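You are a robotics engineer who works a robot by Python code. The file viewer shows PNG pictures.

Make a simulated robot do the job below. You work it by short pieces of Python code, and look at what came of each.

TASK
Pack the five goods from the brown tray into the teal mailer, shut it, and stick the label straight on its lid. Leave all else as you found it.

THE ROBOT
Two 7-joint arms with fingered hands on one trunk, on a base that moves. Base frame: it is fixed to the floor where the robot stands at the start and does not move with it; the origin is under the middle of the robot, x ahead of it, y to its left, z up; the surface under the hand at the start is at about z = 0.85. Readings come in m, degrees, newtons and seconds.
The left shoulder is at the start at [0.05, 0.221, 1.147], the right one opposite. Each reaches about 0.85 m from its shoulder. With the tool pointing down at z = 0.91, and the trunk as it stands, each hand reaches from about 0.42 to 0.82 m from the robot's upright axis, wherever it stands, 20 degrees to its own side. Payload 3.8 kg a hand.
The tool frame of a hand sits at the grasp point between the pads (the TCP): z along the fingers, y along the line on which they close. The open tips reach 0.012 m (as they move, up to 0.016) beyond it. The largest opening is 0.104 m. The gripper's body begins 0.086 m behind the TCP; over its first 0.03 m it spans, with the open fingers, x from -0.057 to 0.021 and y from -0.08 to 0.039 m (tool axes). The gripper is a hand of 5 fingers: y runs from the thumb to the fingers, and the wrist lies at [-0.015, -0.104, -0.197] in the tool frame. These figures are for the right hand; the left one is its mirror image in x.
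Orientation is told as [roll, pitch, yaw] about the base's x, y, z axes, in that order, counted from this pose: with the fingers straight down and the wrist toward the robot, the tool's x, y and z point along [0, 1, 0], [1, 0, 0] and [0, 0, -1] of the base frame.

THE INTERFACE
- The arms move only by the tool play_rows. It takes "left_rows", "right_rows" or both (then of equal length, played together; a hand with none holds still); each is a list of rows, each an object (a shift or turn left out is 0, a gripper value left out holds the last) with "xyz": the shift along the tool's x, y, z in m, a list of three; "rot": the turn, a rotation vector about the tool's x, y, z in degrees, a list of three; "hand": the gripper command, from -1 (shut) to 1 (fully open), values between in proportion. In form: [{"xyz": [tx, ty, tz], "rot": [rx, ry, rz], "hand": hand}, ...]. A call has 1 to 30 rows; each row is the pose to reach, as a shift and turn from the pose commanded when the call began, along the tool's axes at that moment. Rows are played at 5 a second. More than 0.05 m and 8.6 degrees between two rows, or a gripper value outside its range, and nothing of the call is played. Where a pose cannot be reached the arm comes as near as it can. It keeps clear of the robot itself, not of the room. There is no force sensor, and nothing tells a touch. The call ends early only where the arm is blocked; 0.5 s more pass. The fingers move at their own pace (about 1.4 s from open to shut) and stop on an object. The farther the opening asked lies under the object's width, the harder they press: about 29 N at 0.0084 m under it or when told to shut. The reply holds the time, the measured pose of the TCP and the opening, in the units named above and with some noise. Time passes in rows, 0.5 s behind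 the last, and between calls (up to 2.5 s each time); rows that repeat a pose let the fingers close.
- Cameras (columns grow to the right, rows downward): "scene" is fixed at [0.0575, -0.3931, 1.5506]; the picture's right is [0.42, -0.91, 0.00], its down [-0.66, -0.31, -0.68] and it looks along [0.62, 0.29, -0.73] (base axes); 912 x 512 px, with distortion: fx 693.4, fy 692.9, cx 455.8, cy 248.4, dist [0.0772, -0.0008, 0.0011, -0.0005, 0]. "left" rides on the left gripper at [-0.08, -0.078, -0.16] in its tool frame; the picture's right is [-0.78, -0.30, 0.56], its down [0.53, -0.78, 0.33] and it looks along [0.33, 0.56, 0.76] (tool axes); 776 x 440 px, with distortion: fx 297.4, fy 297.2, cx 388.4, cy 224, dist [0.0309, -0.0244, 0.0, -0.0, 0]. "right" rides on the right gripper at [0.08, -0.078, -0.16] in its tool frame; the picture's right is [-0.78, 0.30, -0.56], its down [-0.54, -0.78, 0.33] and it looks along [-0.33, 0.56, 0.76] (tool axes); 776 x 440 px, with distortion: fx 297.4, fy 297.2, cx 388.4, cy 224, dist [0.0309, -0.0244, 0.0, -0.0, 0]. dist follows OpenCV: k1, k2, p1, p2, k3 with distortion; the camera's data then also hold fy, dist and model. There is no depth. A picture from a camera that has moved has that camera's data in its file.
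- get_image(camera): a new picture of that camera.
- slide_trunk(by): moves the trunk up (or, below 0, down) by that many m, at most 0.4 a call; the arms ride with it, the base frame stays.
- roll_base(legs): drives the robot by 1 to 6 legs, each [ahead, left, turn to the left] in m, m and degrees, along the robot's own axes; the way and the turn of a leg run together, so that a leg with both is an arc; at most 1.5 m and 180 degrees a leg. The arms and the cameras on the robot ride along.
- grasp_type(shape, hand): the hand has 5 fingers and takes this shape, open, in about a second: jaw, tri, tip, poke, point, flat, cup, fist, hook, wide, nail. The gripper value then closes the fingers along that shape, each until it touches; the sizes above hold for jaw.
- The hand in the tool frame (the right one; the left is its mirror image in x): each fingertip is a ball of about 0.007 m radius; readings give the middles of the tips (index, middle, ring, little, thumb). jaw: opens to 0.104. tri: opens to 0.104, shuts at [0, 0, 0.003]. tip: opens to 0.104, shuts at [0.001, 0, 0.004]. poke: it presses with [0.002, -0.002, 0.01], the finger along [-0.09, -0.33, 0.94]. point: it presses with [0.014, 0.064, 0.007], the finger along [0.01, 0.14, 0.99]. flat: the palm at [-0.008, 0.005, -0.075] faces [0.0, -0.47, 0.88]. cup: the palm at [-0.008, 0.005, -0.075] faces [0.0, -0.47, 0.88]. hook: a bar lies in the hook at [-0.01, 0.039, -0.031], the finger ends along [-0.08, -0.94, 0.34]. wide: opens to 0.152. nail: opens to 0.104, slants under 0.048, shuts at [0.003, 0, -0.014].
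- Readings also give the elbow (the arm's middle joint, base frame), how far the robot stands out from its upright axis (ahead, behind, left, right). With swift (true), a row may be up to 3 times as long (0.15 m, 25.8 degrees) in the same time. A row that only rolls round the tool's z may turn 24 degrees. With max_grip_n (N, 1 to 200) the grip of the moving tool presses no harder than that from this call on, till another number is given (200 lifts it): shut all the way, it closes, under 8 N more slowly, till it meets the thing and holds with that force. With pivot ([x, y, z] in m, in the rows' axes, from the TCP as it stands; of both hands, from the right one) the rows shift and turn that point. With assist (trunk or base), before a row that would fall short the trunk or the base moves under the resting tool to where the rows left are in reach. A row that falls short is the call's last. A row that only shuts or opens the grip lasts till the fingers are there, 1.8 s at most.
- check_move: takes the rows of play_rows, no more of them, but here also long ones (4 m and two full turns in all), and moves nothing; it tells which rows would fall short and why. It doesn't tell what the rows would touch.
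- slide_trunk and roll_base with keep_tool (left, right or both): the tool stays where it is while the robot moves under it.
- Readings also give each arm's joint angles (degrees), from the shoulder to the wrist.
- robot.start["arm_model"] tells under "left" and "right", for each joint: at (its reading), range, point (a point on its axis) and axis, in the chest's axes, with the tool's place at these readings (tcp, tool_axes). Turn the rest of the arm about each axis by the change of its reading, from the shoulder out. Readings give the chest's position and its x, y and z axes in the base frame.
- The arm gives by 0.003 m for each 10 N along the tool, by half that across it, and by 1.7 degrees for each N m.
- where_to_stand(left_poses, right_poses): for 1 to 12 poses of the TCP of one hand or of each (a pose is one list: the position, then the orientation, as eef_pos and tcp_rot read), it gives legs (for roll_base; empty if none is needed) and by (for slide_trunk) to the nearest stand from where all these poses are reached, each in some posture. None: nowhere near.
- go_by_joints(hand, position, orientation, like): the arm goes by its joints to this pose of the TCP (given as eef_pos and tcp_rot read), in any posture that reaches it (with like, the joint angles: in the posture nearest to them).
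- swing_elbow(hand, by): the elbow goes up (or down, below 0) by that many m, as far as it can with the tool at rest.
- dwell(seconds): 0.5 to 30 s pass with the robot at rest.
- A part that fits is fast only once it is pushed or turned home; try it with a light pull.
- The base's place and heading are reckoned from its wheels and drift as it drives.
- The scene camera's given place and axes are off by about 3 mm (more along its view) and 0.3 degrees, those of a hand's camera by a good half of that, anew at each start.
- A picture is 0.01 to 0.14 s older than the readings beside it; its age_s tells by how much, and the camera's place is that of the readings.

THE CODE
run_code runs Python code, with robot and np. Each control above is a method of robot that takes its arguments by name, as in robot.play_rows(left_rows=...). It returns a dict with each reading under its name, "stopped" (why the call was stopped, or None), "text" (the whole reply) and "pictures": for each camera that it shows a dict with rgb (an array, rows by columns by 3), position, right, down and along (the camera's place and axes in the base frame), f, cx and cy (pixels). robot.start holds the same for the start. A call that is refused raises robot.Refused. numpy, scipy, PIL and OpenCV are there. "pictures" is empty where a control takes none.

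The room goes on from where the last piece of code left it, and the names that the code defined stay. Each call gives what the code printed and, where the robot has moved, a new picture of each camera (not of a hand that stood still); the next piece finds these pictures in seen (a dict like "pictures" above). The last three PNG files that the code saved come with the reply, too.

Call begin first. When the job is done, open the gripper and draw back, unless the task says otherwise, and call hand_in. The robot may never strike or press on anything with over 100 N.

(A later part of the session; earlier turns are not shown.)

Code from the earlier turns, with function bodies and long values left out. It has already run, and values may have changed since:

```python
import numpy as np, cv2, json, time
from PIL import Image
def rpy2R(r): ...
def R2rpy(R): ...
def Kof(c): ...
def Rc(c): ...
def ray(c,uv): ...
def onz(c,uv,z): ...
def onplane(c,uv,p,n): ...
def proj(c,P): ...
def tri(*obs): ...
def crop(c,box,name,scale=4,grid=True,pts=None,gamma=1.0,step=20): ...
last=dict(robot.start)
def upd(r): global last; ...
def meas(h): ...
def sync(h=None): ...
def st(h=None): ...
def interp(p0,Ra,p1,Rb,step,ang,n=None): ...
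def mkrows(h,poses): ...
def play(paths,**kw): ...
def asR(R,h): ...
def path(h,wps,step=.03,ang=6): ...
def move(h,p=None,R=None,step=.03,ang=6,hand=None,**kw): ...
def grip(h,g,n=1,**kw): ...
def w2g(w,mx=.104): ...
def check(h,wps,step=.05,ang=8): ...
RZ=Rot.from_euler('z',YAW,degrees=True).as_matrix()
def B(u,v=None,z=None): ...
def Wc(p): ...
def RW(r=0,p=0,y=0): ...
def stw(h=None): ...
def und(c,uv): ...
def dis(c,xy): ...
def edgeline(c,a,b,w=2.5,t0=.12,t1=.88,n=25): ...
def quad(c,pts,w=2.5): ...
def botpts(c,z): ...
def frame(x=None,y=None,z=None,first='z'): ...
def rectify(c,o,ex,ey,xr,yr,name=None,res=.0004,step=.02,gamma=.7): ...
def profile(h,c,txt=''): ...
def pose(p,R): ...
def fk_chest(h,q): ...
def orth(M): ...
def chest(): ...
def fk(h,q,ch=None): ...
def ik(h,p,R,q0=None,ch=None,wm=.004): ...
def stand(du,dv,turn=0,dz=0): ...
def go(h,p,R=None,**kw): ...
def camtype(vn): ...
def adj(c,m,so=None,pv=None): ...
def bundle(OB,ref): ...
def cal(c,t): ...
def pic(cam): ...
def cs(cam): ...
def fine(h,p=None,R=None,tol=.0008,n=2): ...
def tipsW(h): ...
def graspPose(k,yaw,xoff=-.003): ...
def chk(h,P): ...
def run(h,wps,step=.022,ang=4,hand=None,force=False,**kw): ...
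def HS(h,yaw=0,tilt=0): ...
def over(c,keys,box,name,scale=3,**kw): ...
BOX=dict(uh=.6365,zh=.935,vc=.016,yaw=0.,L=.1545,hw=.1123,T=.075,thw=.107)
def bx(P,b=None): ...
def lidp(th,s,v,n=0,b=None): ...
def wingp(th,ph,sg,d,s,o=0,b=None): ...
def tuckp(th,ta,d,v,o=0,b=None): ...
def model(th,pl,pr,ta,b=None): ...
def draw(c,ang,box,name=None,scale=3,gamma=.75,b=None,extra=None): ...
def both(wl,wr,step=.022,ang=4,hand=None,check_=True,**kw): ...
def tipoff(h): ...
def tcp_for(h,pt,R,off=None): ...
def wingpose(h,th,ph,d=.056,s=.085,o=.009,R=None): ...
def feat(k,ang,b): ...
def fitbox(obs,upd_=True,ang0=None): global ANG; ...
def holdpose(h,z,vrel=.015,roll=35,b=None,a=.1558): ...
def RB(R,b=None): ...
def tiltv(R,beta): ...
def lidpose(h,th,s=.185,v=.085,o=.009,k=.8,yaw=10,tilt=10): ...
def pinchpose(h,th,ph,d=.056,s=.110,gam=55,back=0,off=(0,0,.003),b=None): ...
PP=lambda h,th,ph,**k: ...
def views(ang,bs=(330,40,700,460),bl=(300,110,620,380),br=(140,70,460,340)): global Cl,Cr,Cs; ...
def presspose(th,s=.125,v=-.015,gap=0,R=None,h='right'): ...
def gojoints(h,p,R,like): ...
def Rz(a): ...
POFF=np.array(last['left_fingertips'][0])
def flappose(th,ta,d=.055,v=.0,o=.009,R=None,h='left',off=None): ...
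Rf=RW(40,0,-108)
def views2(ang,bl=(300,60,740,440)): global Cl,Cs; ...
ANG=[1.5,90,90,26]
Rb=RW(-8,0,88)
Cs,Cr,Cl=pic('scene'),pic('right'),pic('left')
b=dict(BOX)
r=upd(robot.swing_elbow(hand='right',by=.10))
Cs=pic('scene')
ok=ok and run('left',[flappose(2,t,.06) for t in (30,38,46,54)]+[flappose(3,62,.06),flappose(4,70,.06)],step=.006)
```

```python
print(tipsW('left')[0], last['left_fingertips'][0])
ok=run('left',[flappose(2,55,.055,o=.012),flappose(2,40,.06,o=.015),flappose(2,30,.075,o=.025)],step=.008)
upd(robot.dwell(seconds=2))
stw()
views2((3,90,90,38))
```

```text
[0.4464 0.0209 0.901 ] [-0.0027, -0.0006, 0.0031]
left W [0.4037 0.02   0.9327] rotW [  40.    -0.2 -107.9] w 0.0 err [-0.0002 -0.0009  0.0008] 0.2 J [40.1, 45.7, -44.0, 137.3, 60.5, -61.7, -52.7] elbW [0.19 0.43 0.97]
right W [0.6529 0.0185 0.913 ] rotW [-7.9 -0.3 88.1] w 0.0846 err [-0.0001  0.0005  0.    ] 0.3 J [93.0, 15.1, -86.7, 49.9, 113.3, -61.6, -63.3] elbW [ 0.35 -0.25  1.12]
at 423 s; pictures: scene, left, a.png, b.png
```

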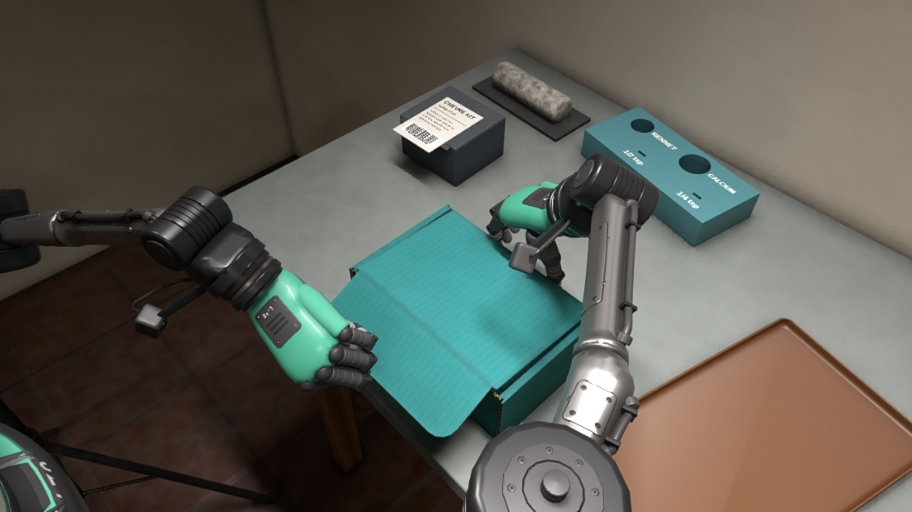

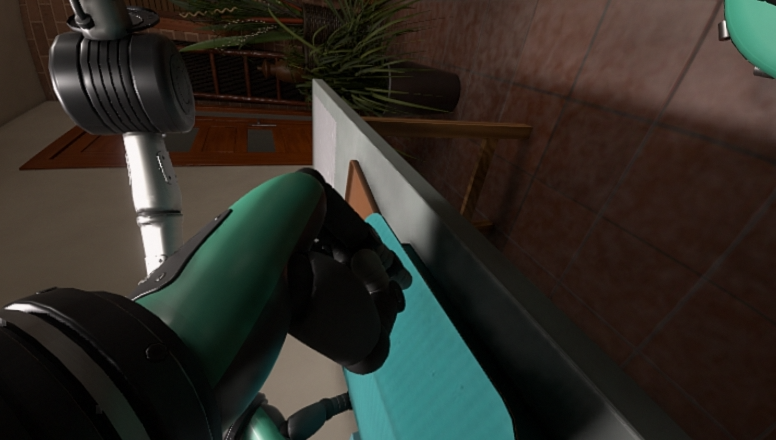

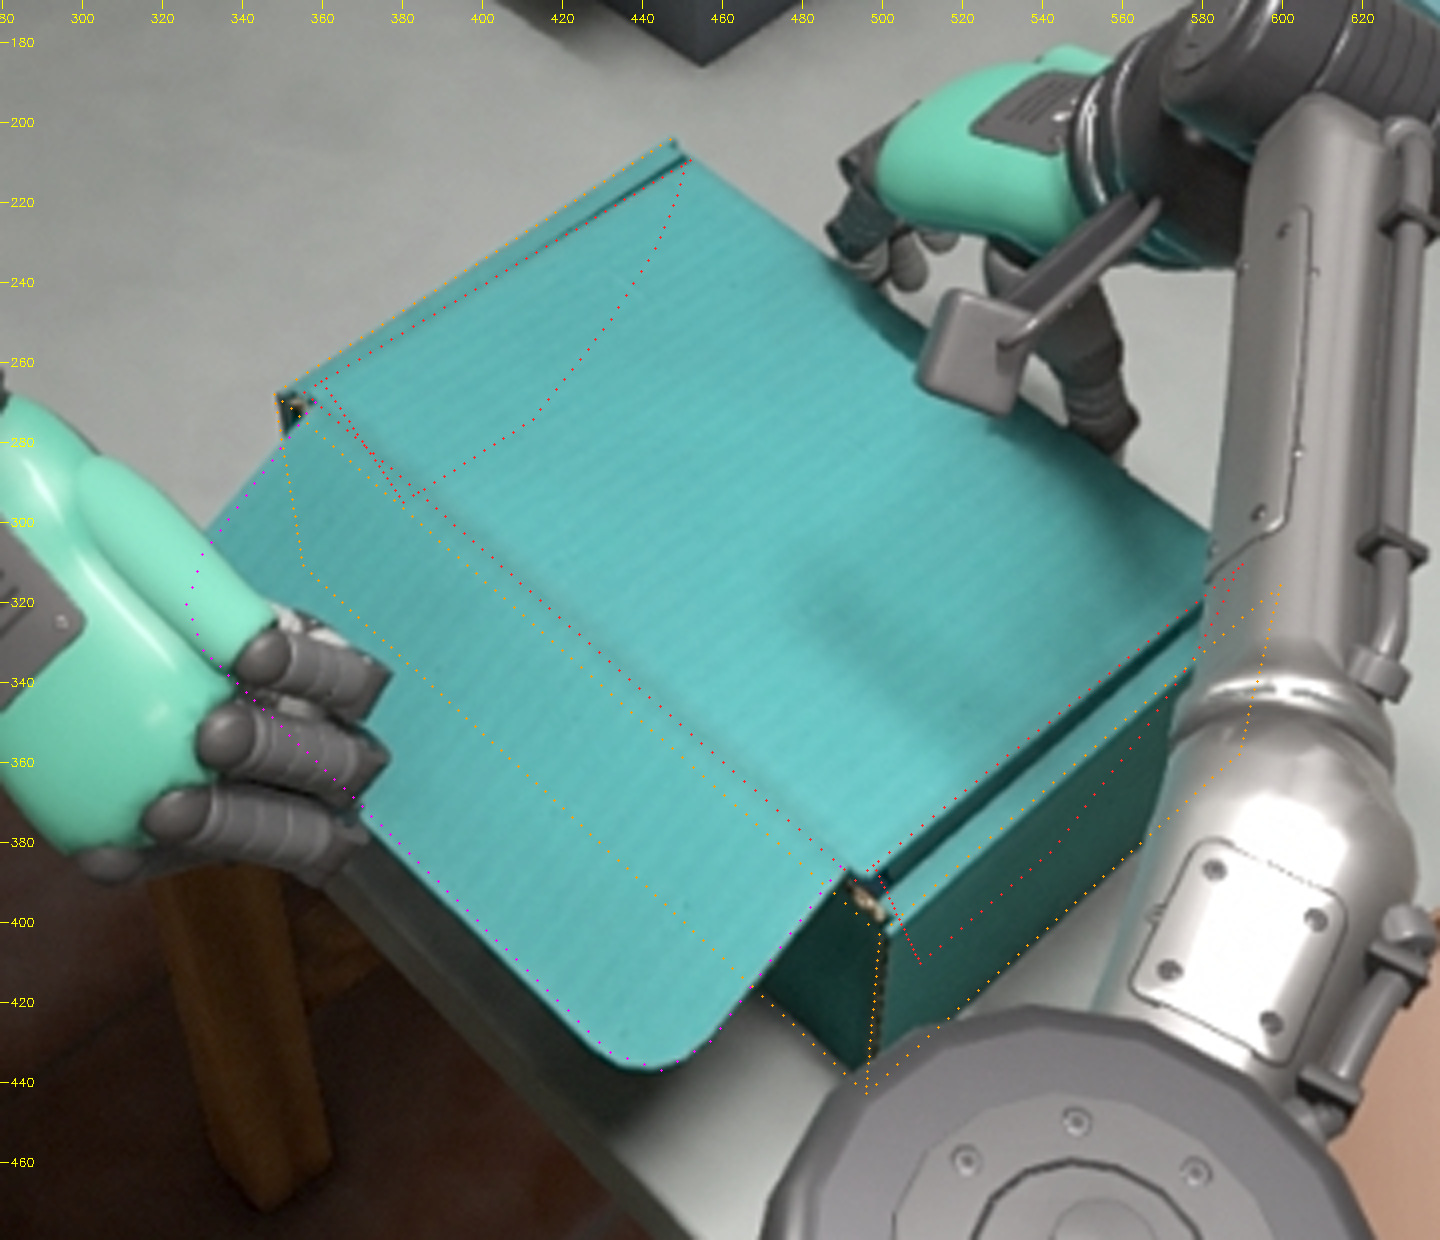

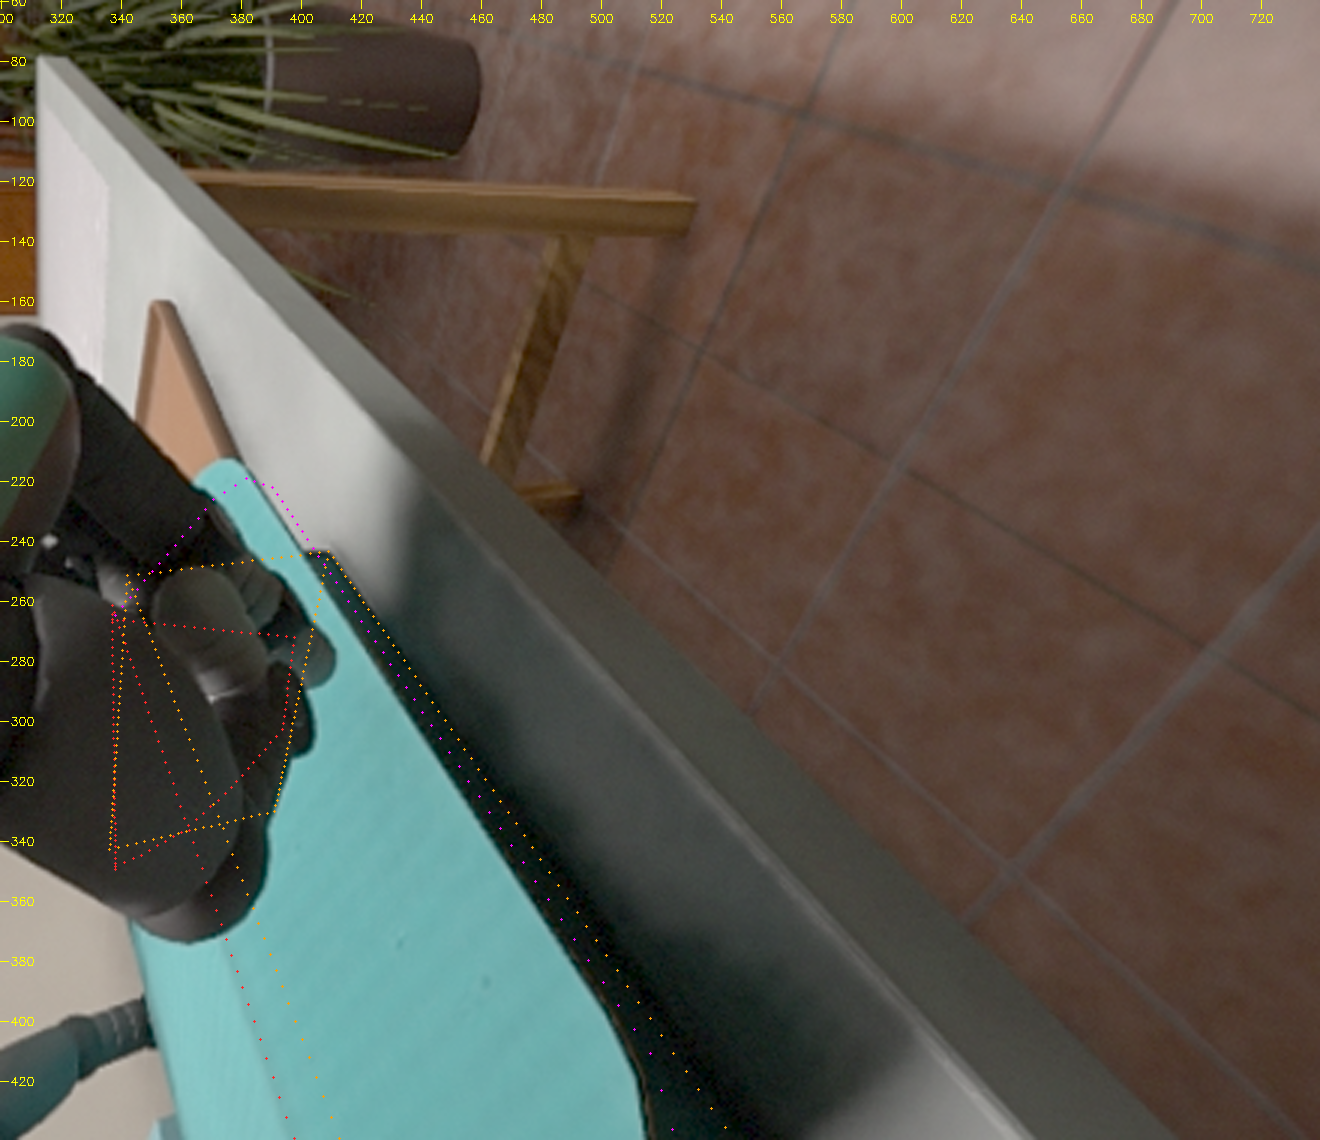

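```python
ANG=[4,90,90,36]
def edgepose(th,ta,R,du=.006,dz=-.017,v=0):
    e=tuckp(th,ta,BOX['T'],v,0); return (tcp_for('left',e+[du,0,dz],R,off=POFF),R)
for roll,yaw in [(40,-108),(48,-108),(55,-108),(48,-100),(55,-115)]:
    R=RW(roll,0,yaw); out=[]
    for p in [tcp_for('left',[.402,.016,.878],R,off=POFF)]+[edgepose(*a,R)[0] for a in [(4,36),(15,45),(25,60),(33,80),(40,108)]]:
        q,e,m,pts=ik('left',B(p),R); out.append((int(q[1]),int(q[3]),round(e,4)))
    print(roll,yaw,out)
print(tuckp(4,36,.075,0), POFF, last['left_fingertips'])
```

```text
40 -108 [(52, 134, np.float64(0.0001)), (51, 131, np.float64(0.0001)), (51, 132, np.float64(0.0001)), (51, 130, np.float64(0.0001)), (49, 125, np.float64(0.0)), (46, 118, np.float64(0.0))]
48 -108 [(53, 137, np.float64(0.0001)), (52, 134, np.float64(0.0001)), (53, 135, np.float64(0.0001)), (53, 134, np.float64(0.0001)), (51, 130, np.float64(0.0001)), (48, 122, np.float64(0.0))]
55 -108 [(54, 138, np.float64(0.0001)), (53, 135, np.float64(0.0001)), (54, 137, np.float64(0.0001)), (54, 136, np.float64(0.0001)), (52, 132, np.float64(0.0001)), (49, 125, np.float64(0.0))]
48 -100 [(50, 139, np.float64(0.0001)), (50, 136, np.float64(0.0001)), (51, 138, np.float64(0.0001)), (51, 137, np.float64(0.0001)), (50, 133, np.float64(0.0001)), (47, 126, np.float64(0.0))]
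55 -115 [(57, 135, np.float64(0.0001)), (56, 132, np.float64(0.0001)), (56, 134, np.float64(0.0001)), (55, 133, np.float64(0.0001)), (53, 129, np.float64(0.0001)), (49, 122, np.float64(0.0))]
[0.4183 0.0162 0.906 ] [-0.002   0.0048  0.0044] [[-0.0022, -0.0018, 0.0031], [0.0089, -0.0034, -0.0473], [0.025, -0.0072, -0.0559], [0.0361, -0.0095, -0.0616], [-0.0063, -0.0032, -0.0419]]
at 423 s; pictures: none, as the robot has not moved
```

```python
Rn=RW(58,0,-112)
PO=np.array([-.0022,-.0018,.0031])
def tp(u,z,v=.016,R=None): 
    R=Rn if R is None else R
    return (tcp_for('left',[u,v,z],R,off=PO),R)
ok=run('left',[tp(.400,.925,R=Rf),tp(.398,.885,R=RW(50,0,-110)),tp(.402,.882),tp(.424,.882)],step=.012)
stw('left'); print(tipsW('left'))
views2(ANG,bl=(280,120,640,440))
```

```text
left W [0.4218 0.0136 0.8878] rotW [  57.9   -0.3 -111.8] w 0.0 err [-0.0002 -0.0013  0.0023] 0.4 J [29.4, 52.0, -49.8, 134.1, 49.9, -34.3, -69.4] elbW [0.15 0.45 0.97]
[[0.4238 0.0147 0.8843]
 [0.3903 0.03   0.9205]
 [0.393  0.0332 0.9386]
 [0.3948 0.035  0.9511]
 [0.387  0.0311 0.9047]]
at 425 s; pictures: scene, left, a.png, b.png
```

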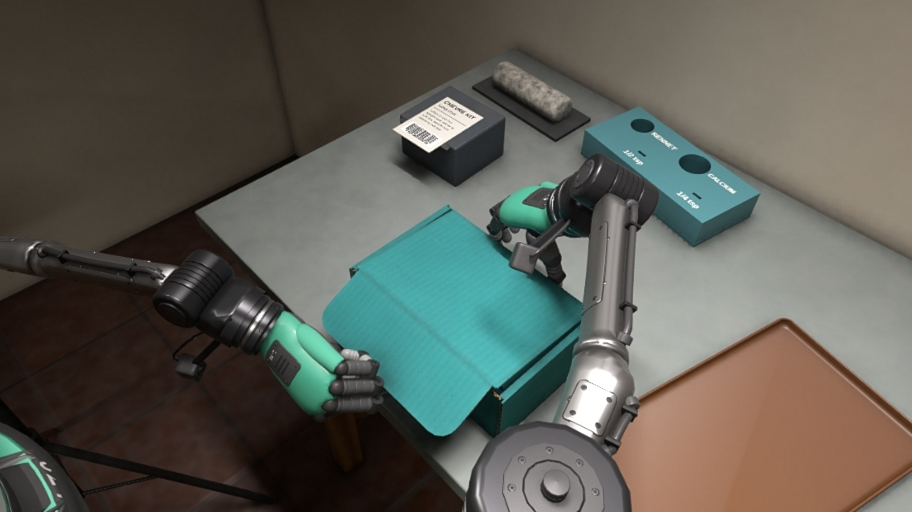

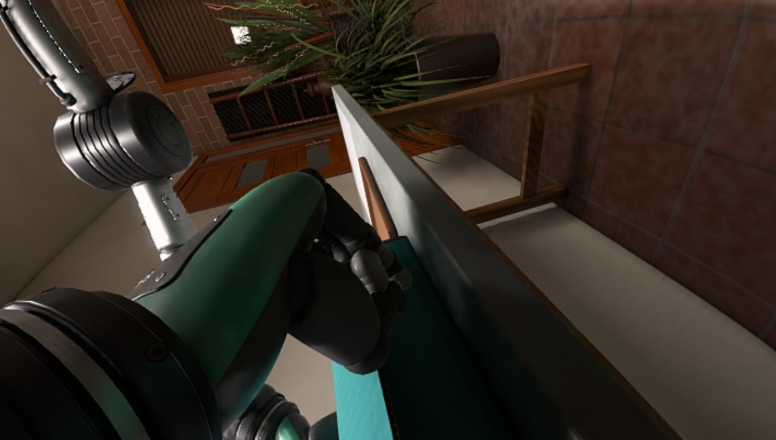

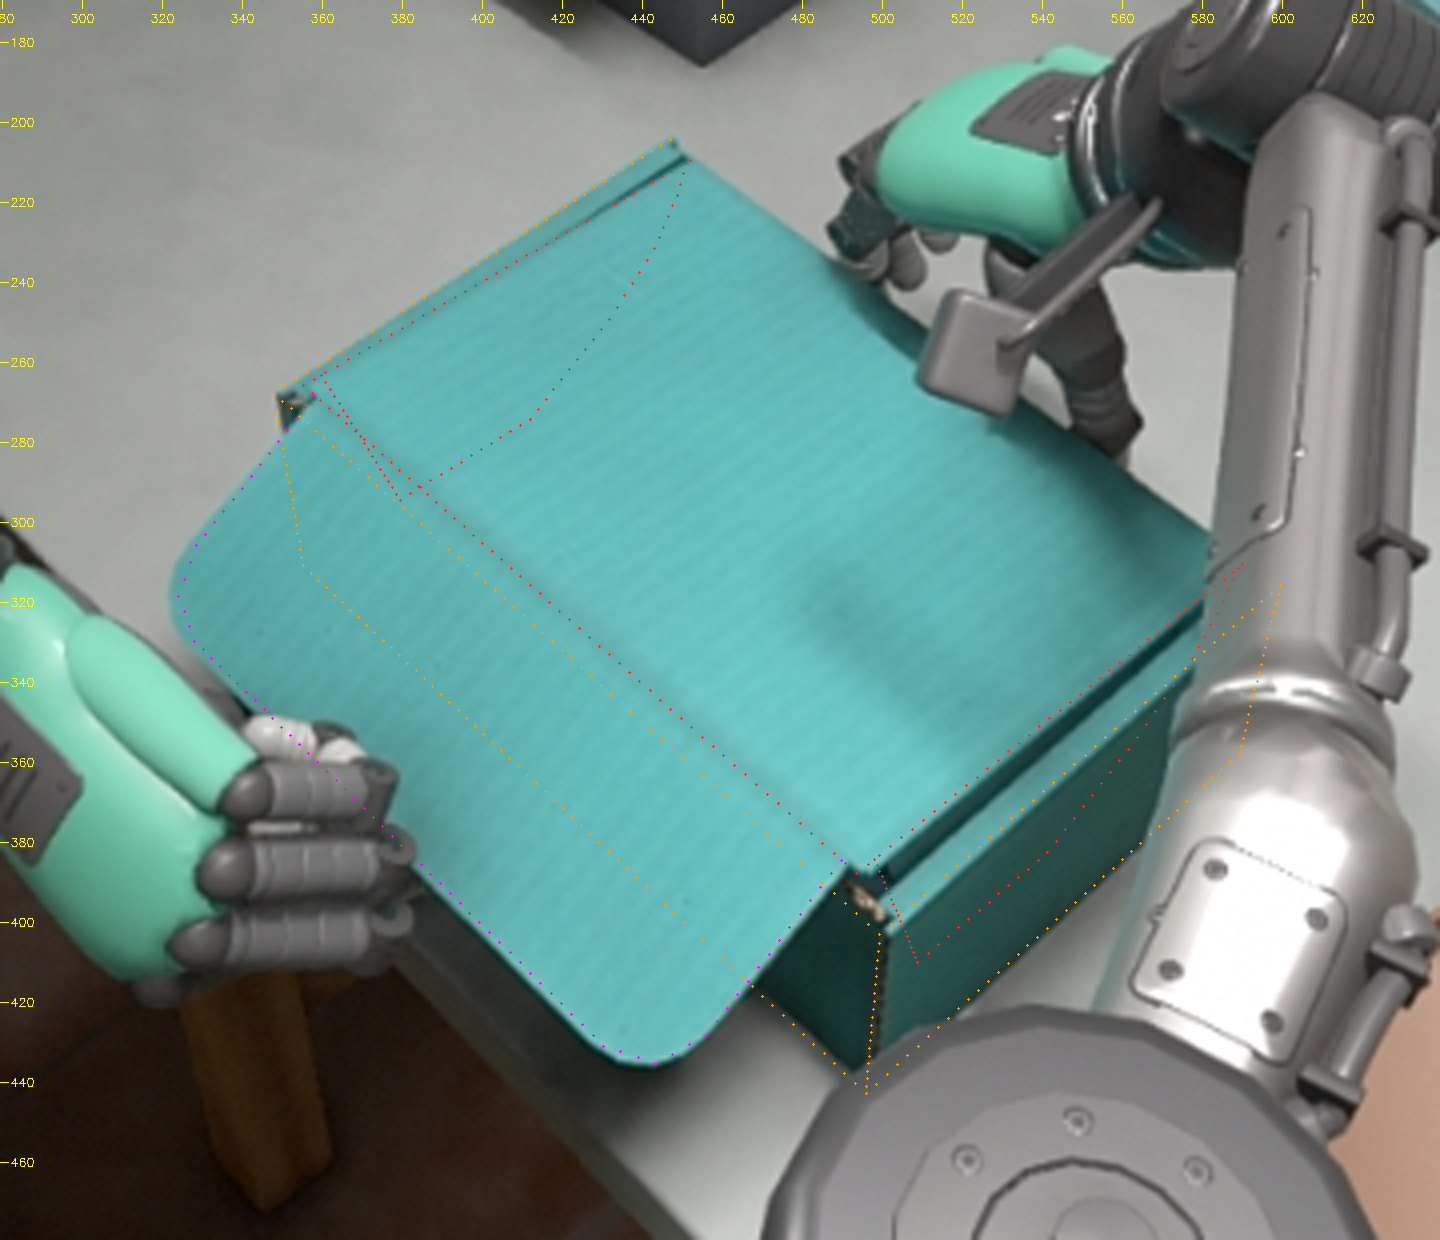

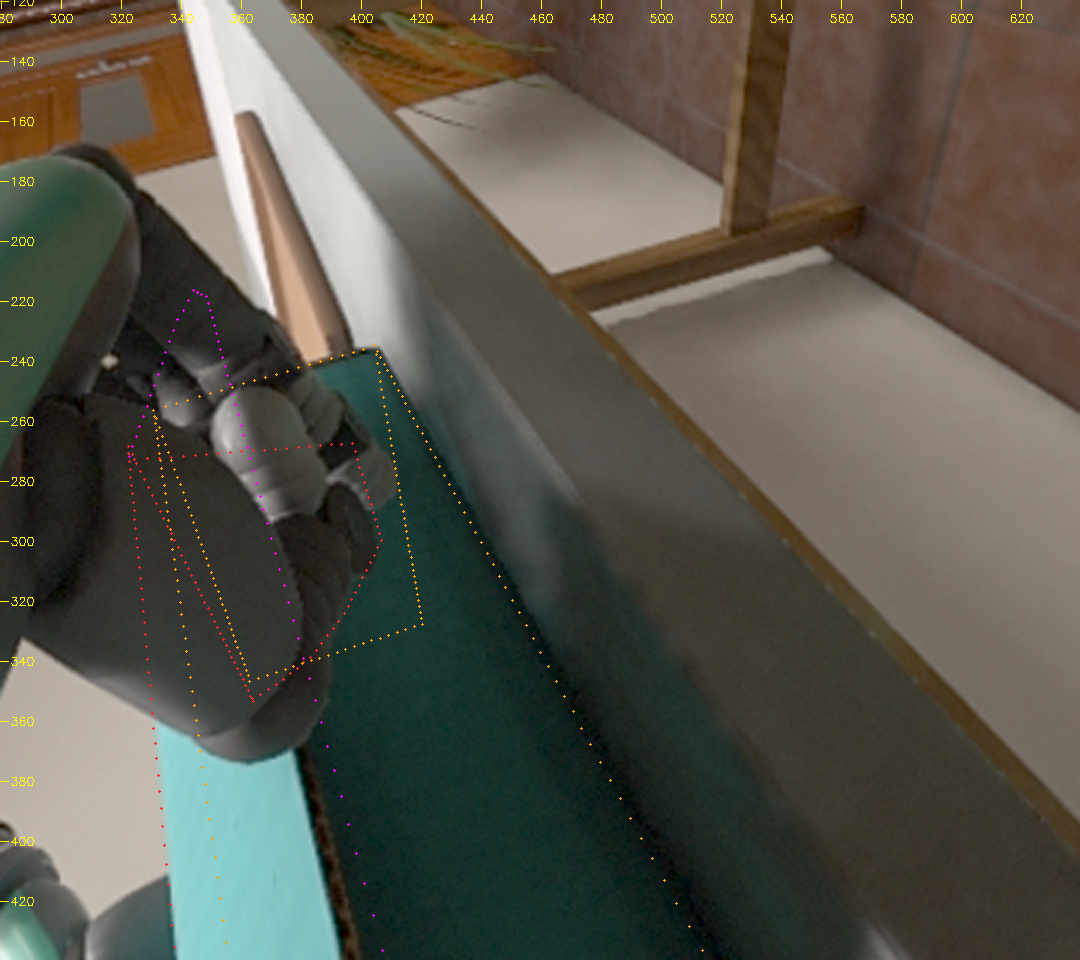

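```python
def ep(th,ta,du=.011,dz=-.012):
    e=tuckp(th,ta,BOX['T'],0,0); return tp(e[0]+du,e[2]+dz,e[1])
ok=run('left',[ep(4,36),ep(10,38),ep(16,42)],step=.006)
stw(); print(tipsW('left')[0])
views2((16,90,90,42),bl=(280,120,640,440))
```

```text
left W [0.4299 0.0145 0.9374] rotW [  57.9   -0.3 -111.8] w 0.0 err [ 0.0008 -0.0006  0.0012] 0.4 J [34.4, 51.3, -45.6, 137.1, 54.7, -41.2, -66.5] elbW [0.16 0.45 0.98]
right W [0.653  0.0185 0.913 ] rotW [-7.9 -0.3 88.1] w 0.0852 err [0.     0.0005 0.    ] 0.3 J [93.0, 15.1, -86.7, 49.8, 113.3, -61.7, -63.4] elbW [ 0.35 -0.25  1.12]
[0.4319 0.0156 0.9339]
at 428 s; pictures: scene, left, a.png, b.png
```

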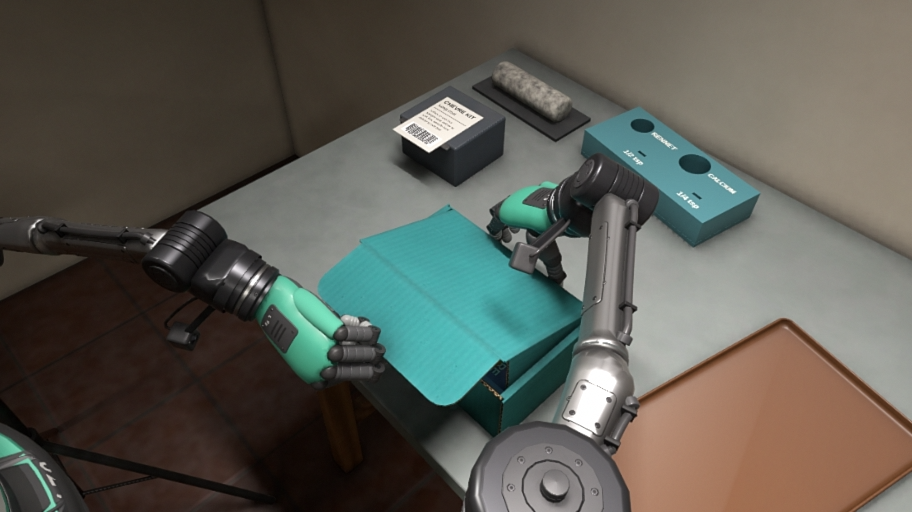

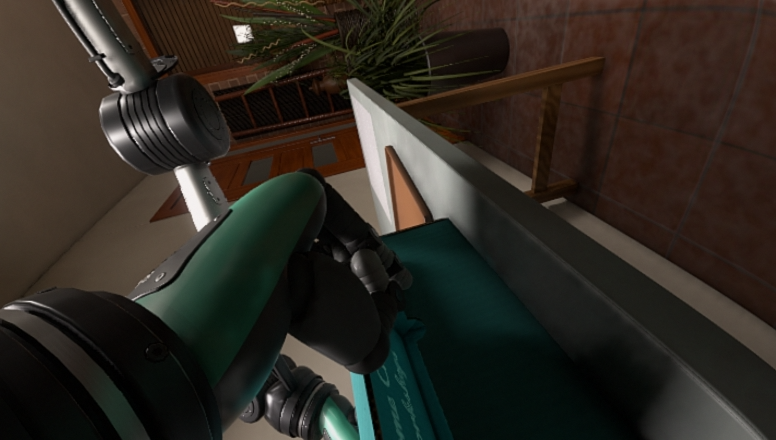

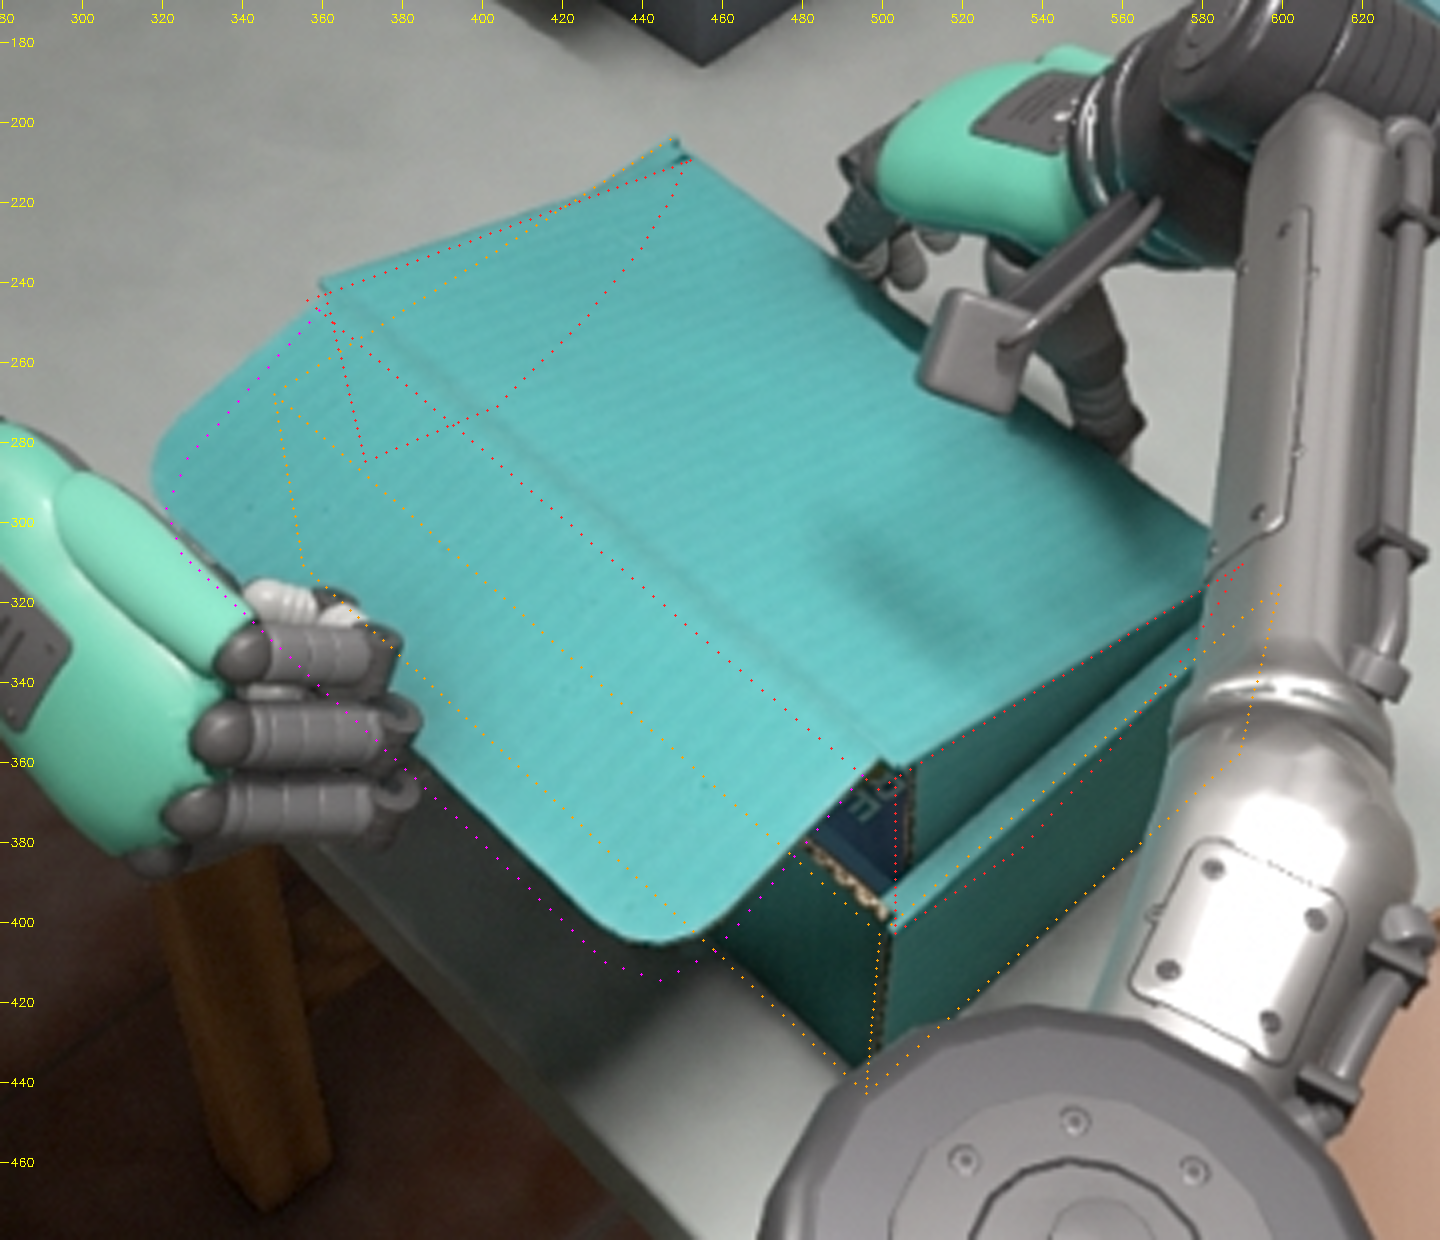

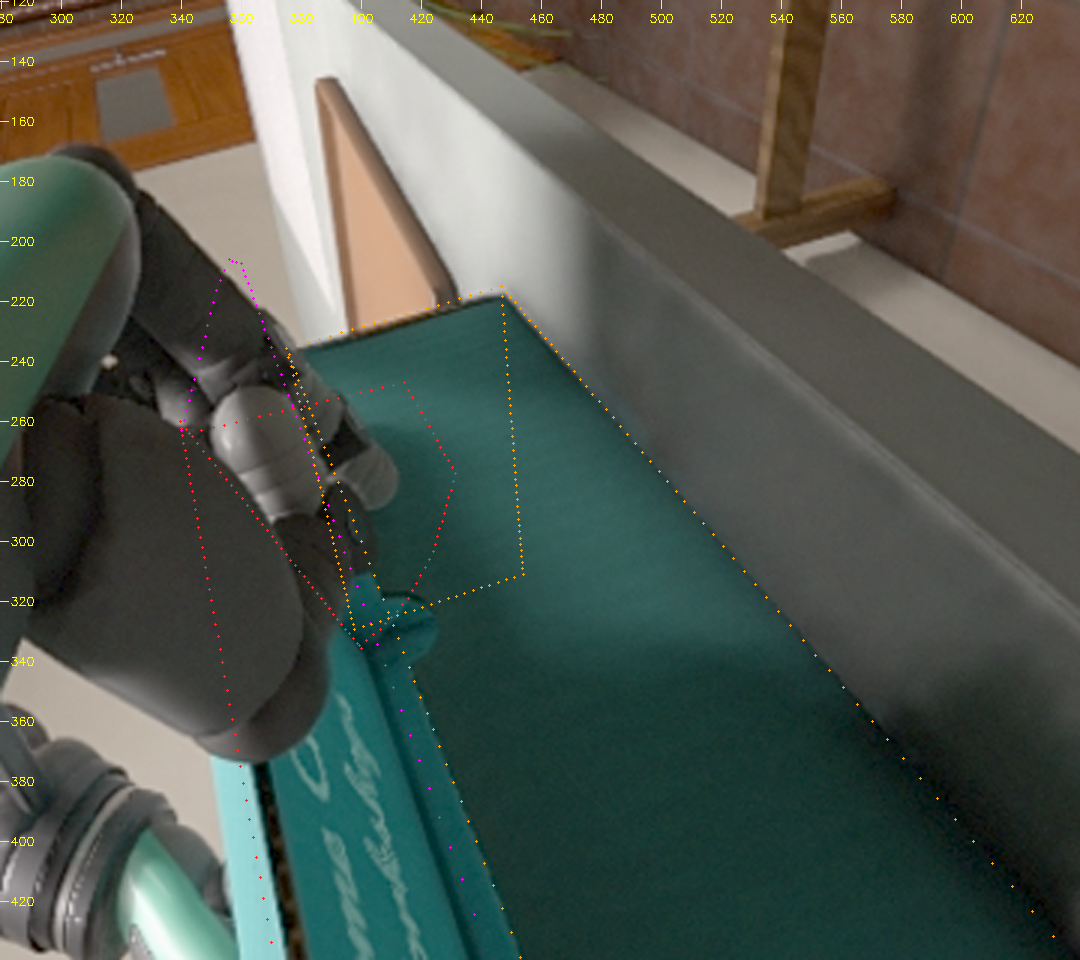

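```python
def sh(c,angs,box,name,scale=4,gamma=.55):
    s=draw(c,None,box,None,scale,gamma); x0,y0=box[:2]
    for (th,ta),col in zip(angs,[(255,0,255),(255,255,0),(255,0,0)]):
        m=model(th,90,90,ta)
        for k in ('lid','tk'):
            pts=np.array(m[k]); D=np.vstack([np.linspace(pts[i],pts[i+1],max(2,int(np.linalg.norm(pts[i]-pts[i+1])/.004)),endpoint=False) for i in range(len(pts)-1)])@RZ.T
            X=(D-c['position'])@Rc(c); ok=(X[:,2]>.01)&((X[:,0]**2+X[:,1]**2)<2.6*X[:,2]**2)
            if ok.sum()>1:
                for p in proj(c,D[ok]): cv2.circle(s,(int((p[0]-x0+.5)*scale),int((p[1]-y0+.5)*scale)),1,col,-1)
    Image.fromarray(s).save(name)
Cr=pic('right')
A=[(18.5,36),(20,40)]
sh(Cs,A,(300,200,560,440),'a.png',5,.75); sh(Cl,A,(300,220,480,440),'b.png',5); sh(Cr,A,(0,0,500,440),'c.png',3)
print([tuckp(*a,.075,0)-tipsW('left')[0] for a in A])
```

```text
[array([-0.0139,  0.0006,  0.0276]), array([-0.0115,  0.0006,  0.0283])]
at 428 s; pictures: a.png, b.png, c.png
```

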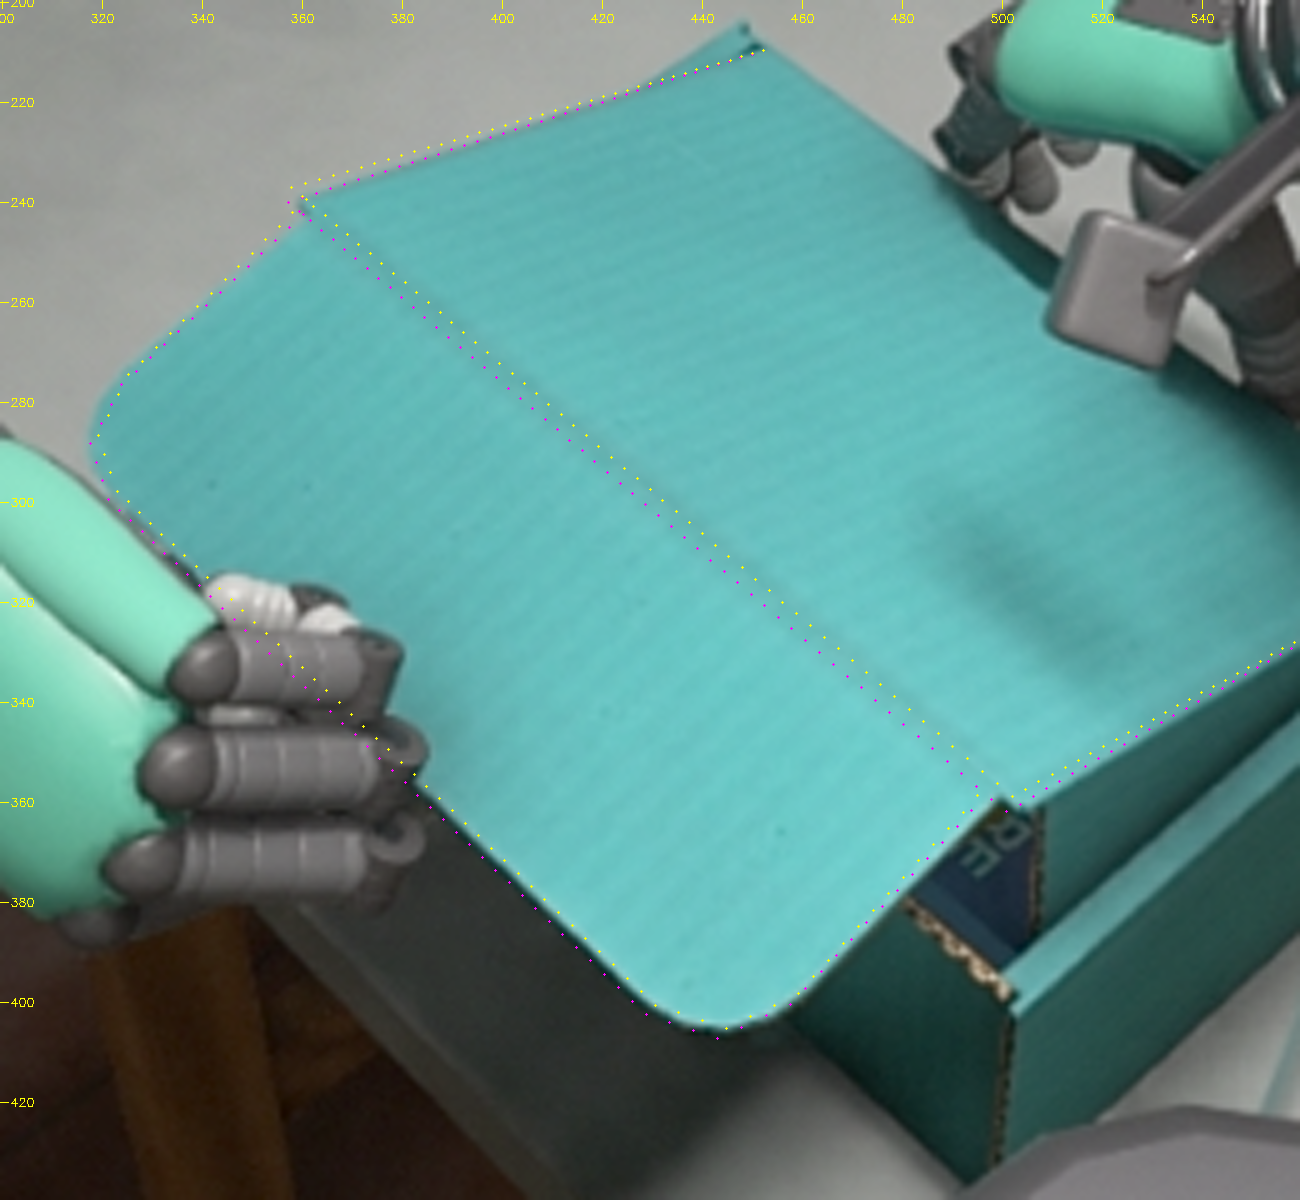

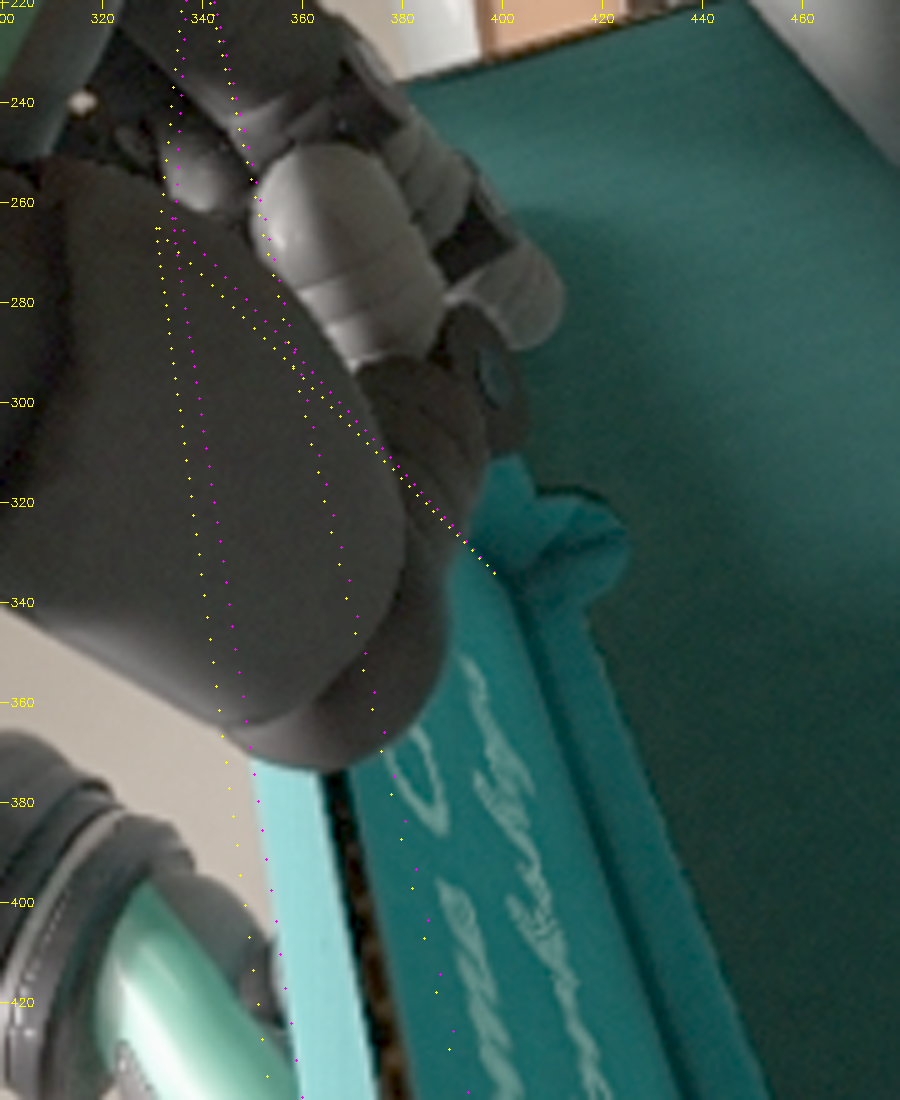

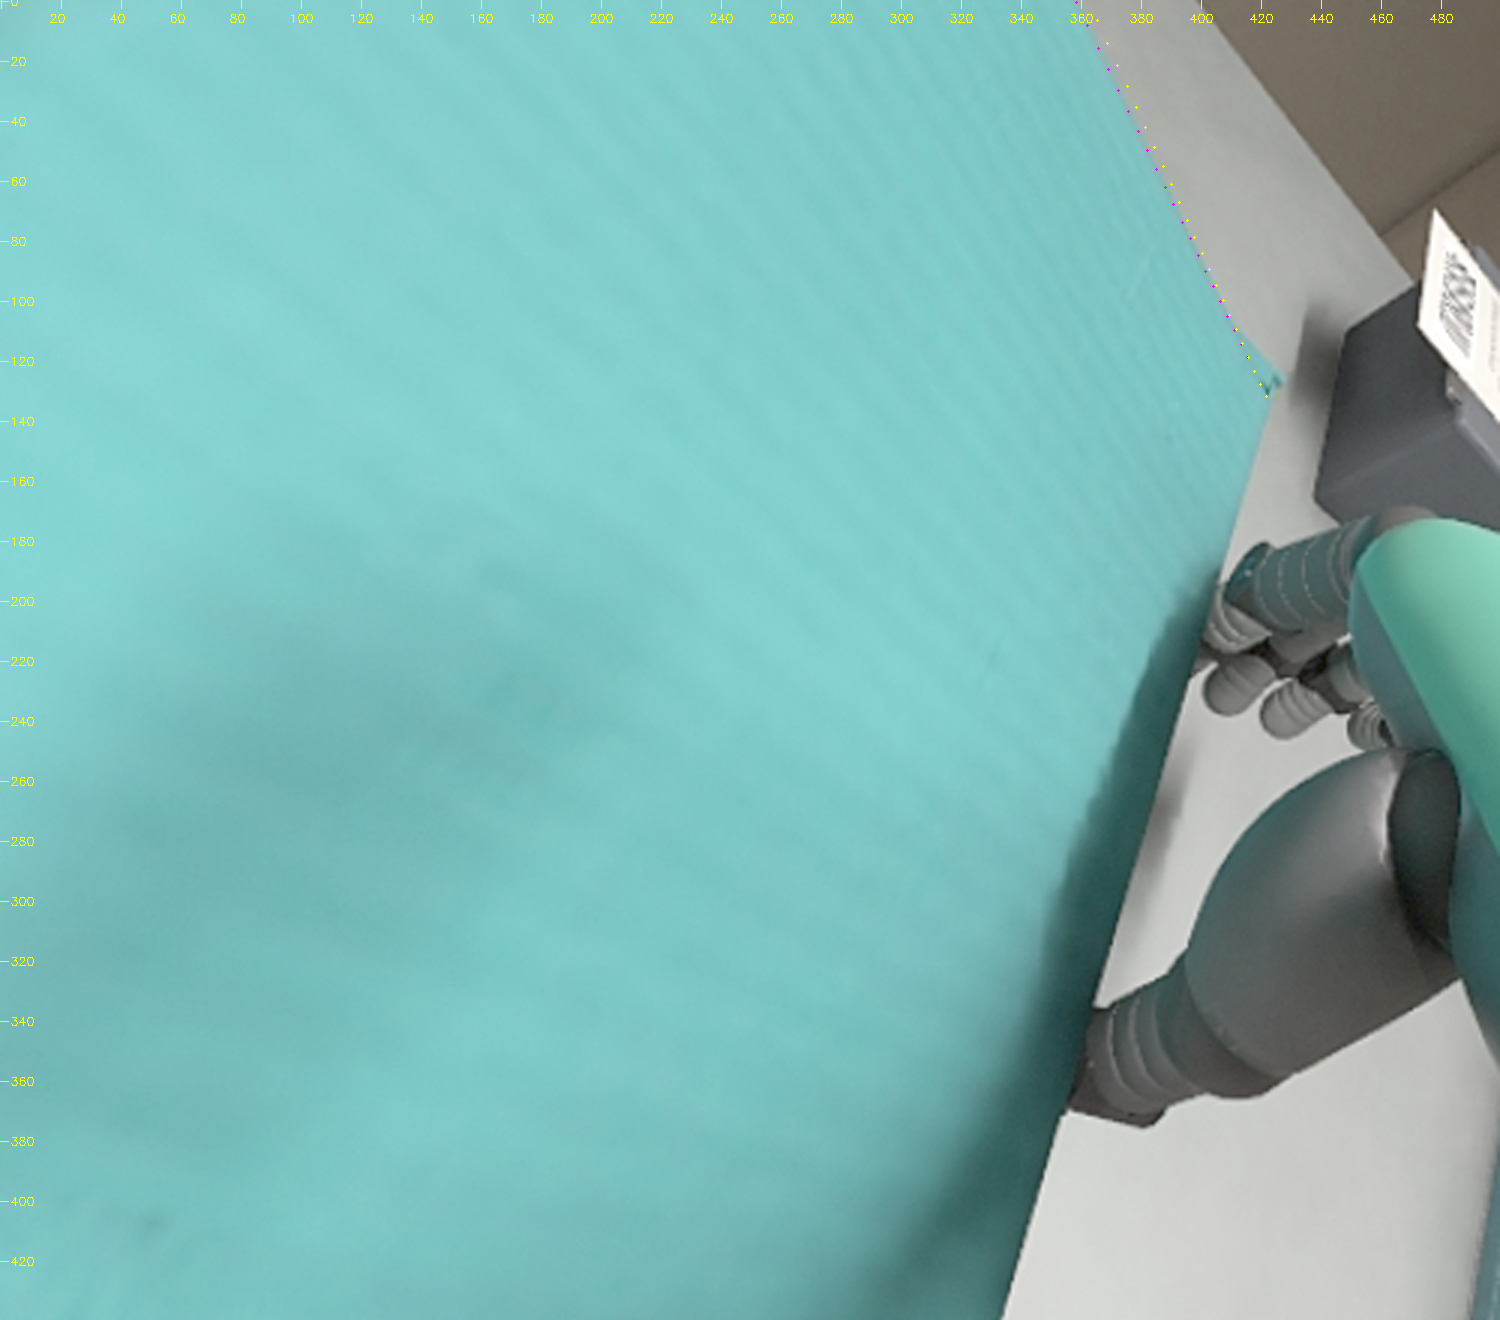

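```python
def ep(th,ta,du=.015,dz=-.031):
    e=tuckp(th,ta,BOX['T'],0,0); return tp(e[0]+du,e[2]+dz,e[1])
ok=run('left',[ep(21,40),ep(25,48),ep(29,56),ep(32,64)],step=.004)
stw(); print(tipsW('left')[0])
Cs,Cl=pic('scene'),pic('left')
A=[(32,64),(30,56)]
sh(Cs,A,(300,170,600,440),'a.png',4,.75); sh(Cl,A,(260,180,520,440),'b.png',4)
```

```text
left W [0.4524 0.0139 0.9507] rotW [  58.4   -0.5 -111.5] w 0.0 err [-0.0019 -0.0015  0.0011] 0.8 J [38.7, 49.4, -45.2, 133.5, 59.0, -42.6, -68.3] elbW [0.18 0.44 0.98]
right W [0.6535 0.0179 0.914 ] rotW [-8.  -0.5 88. ] w 0.0852 err [ 0.0005 -0.0001  0.001 ] 0.5 J [93.0, 15.0, -86.6, 49.5, 113.3, -61.7, -63.4] elbW [ 0.35 -0.25  1.12]
[0.4545 0.015  0.9472]
at 430 s; pictures: scene, left, a.png, b.png
```

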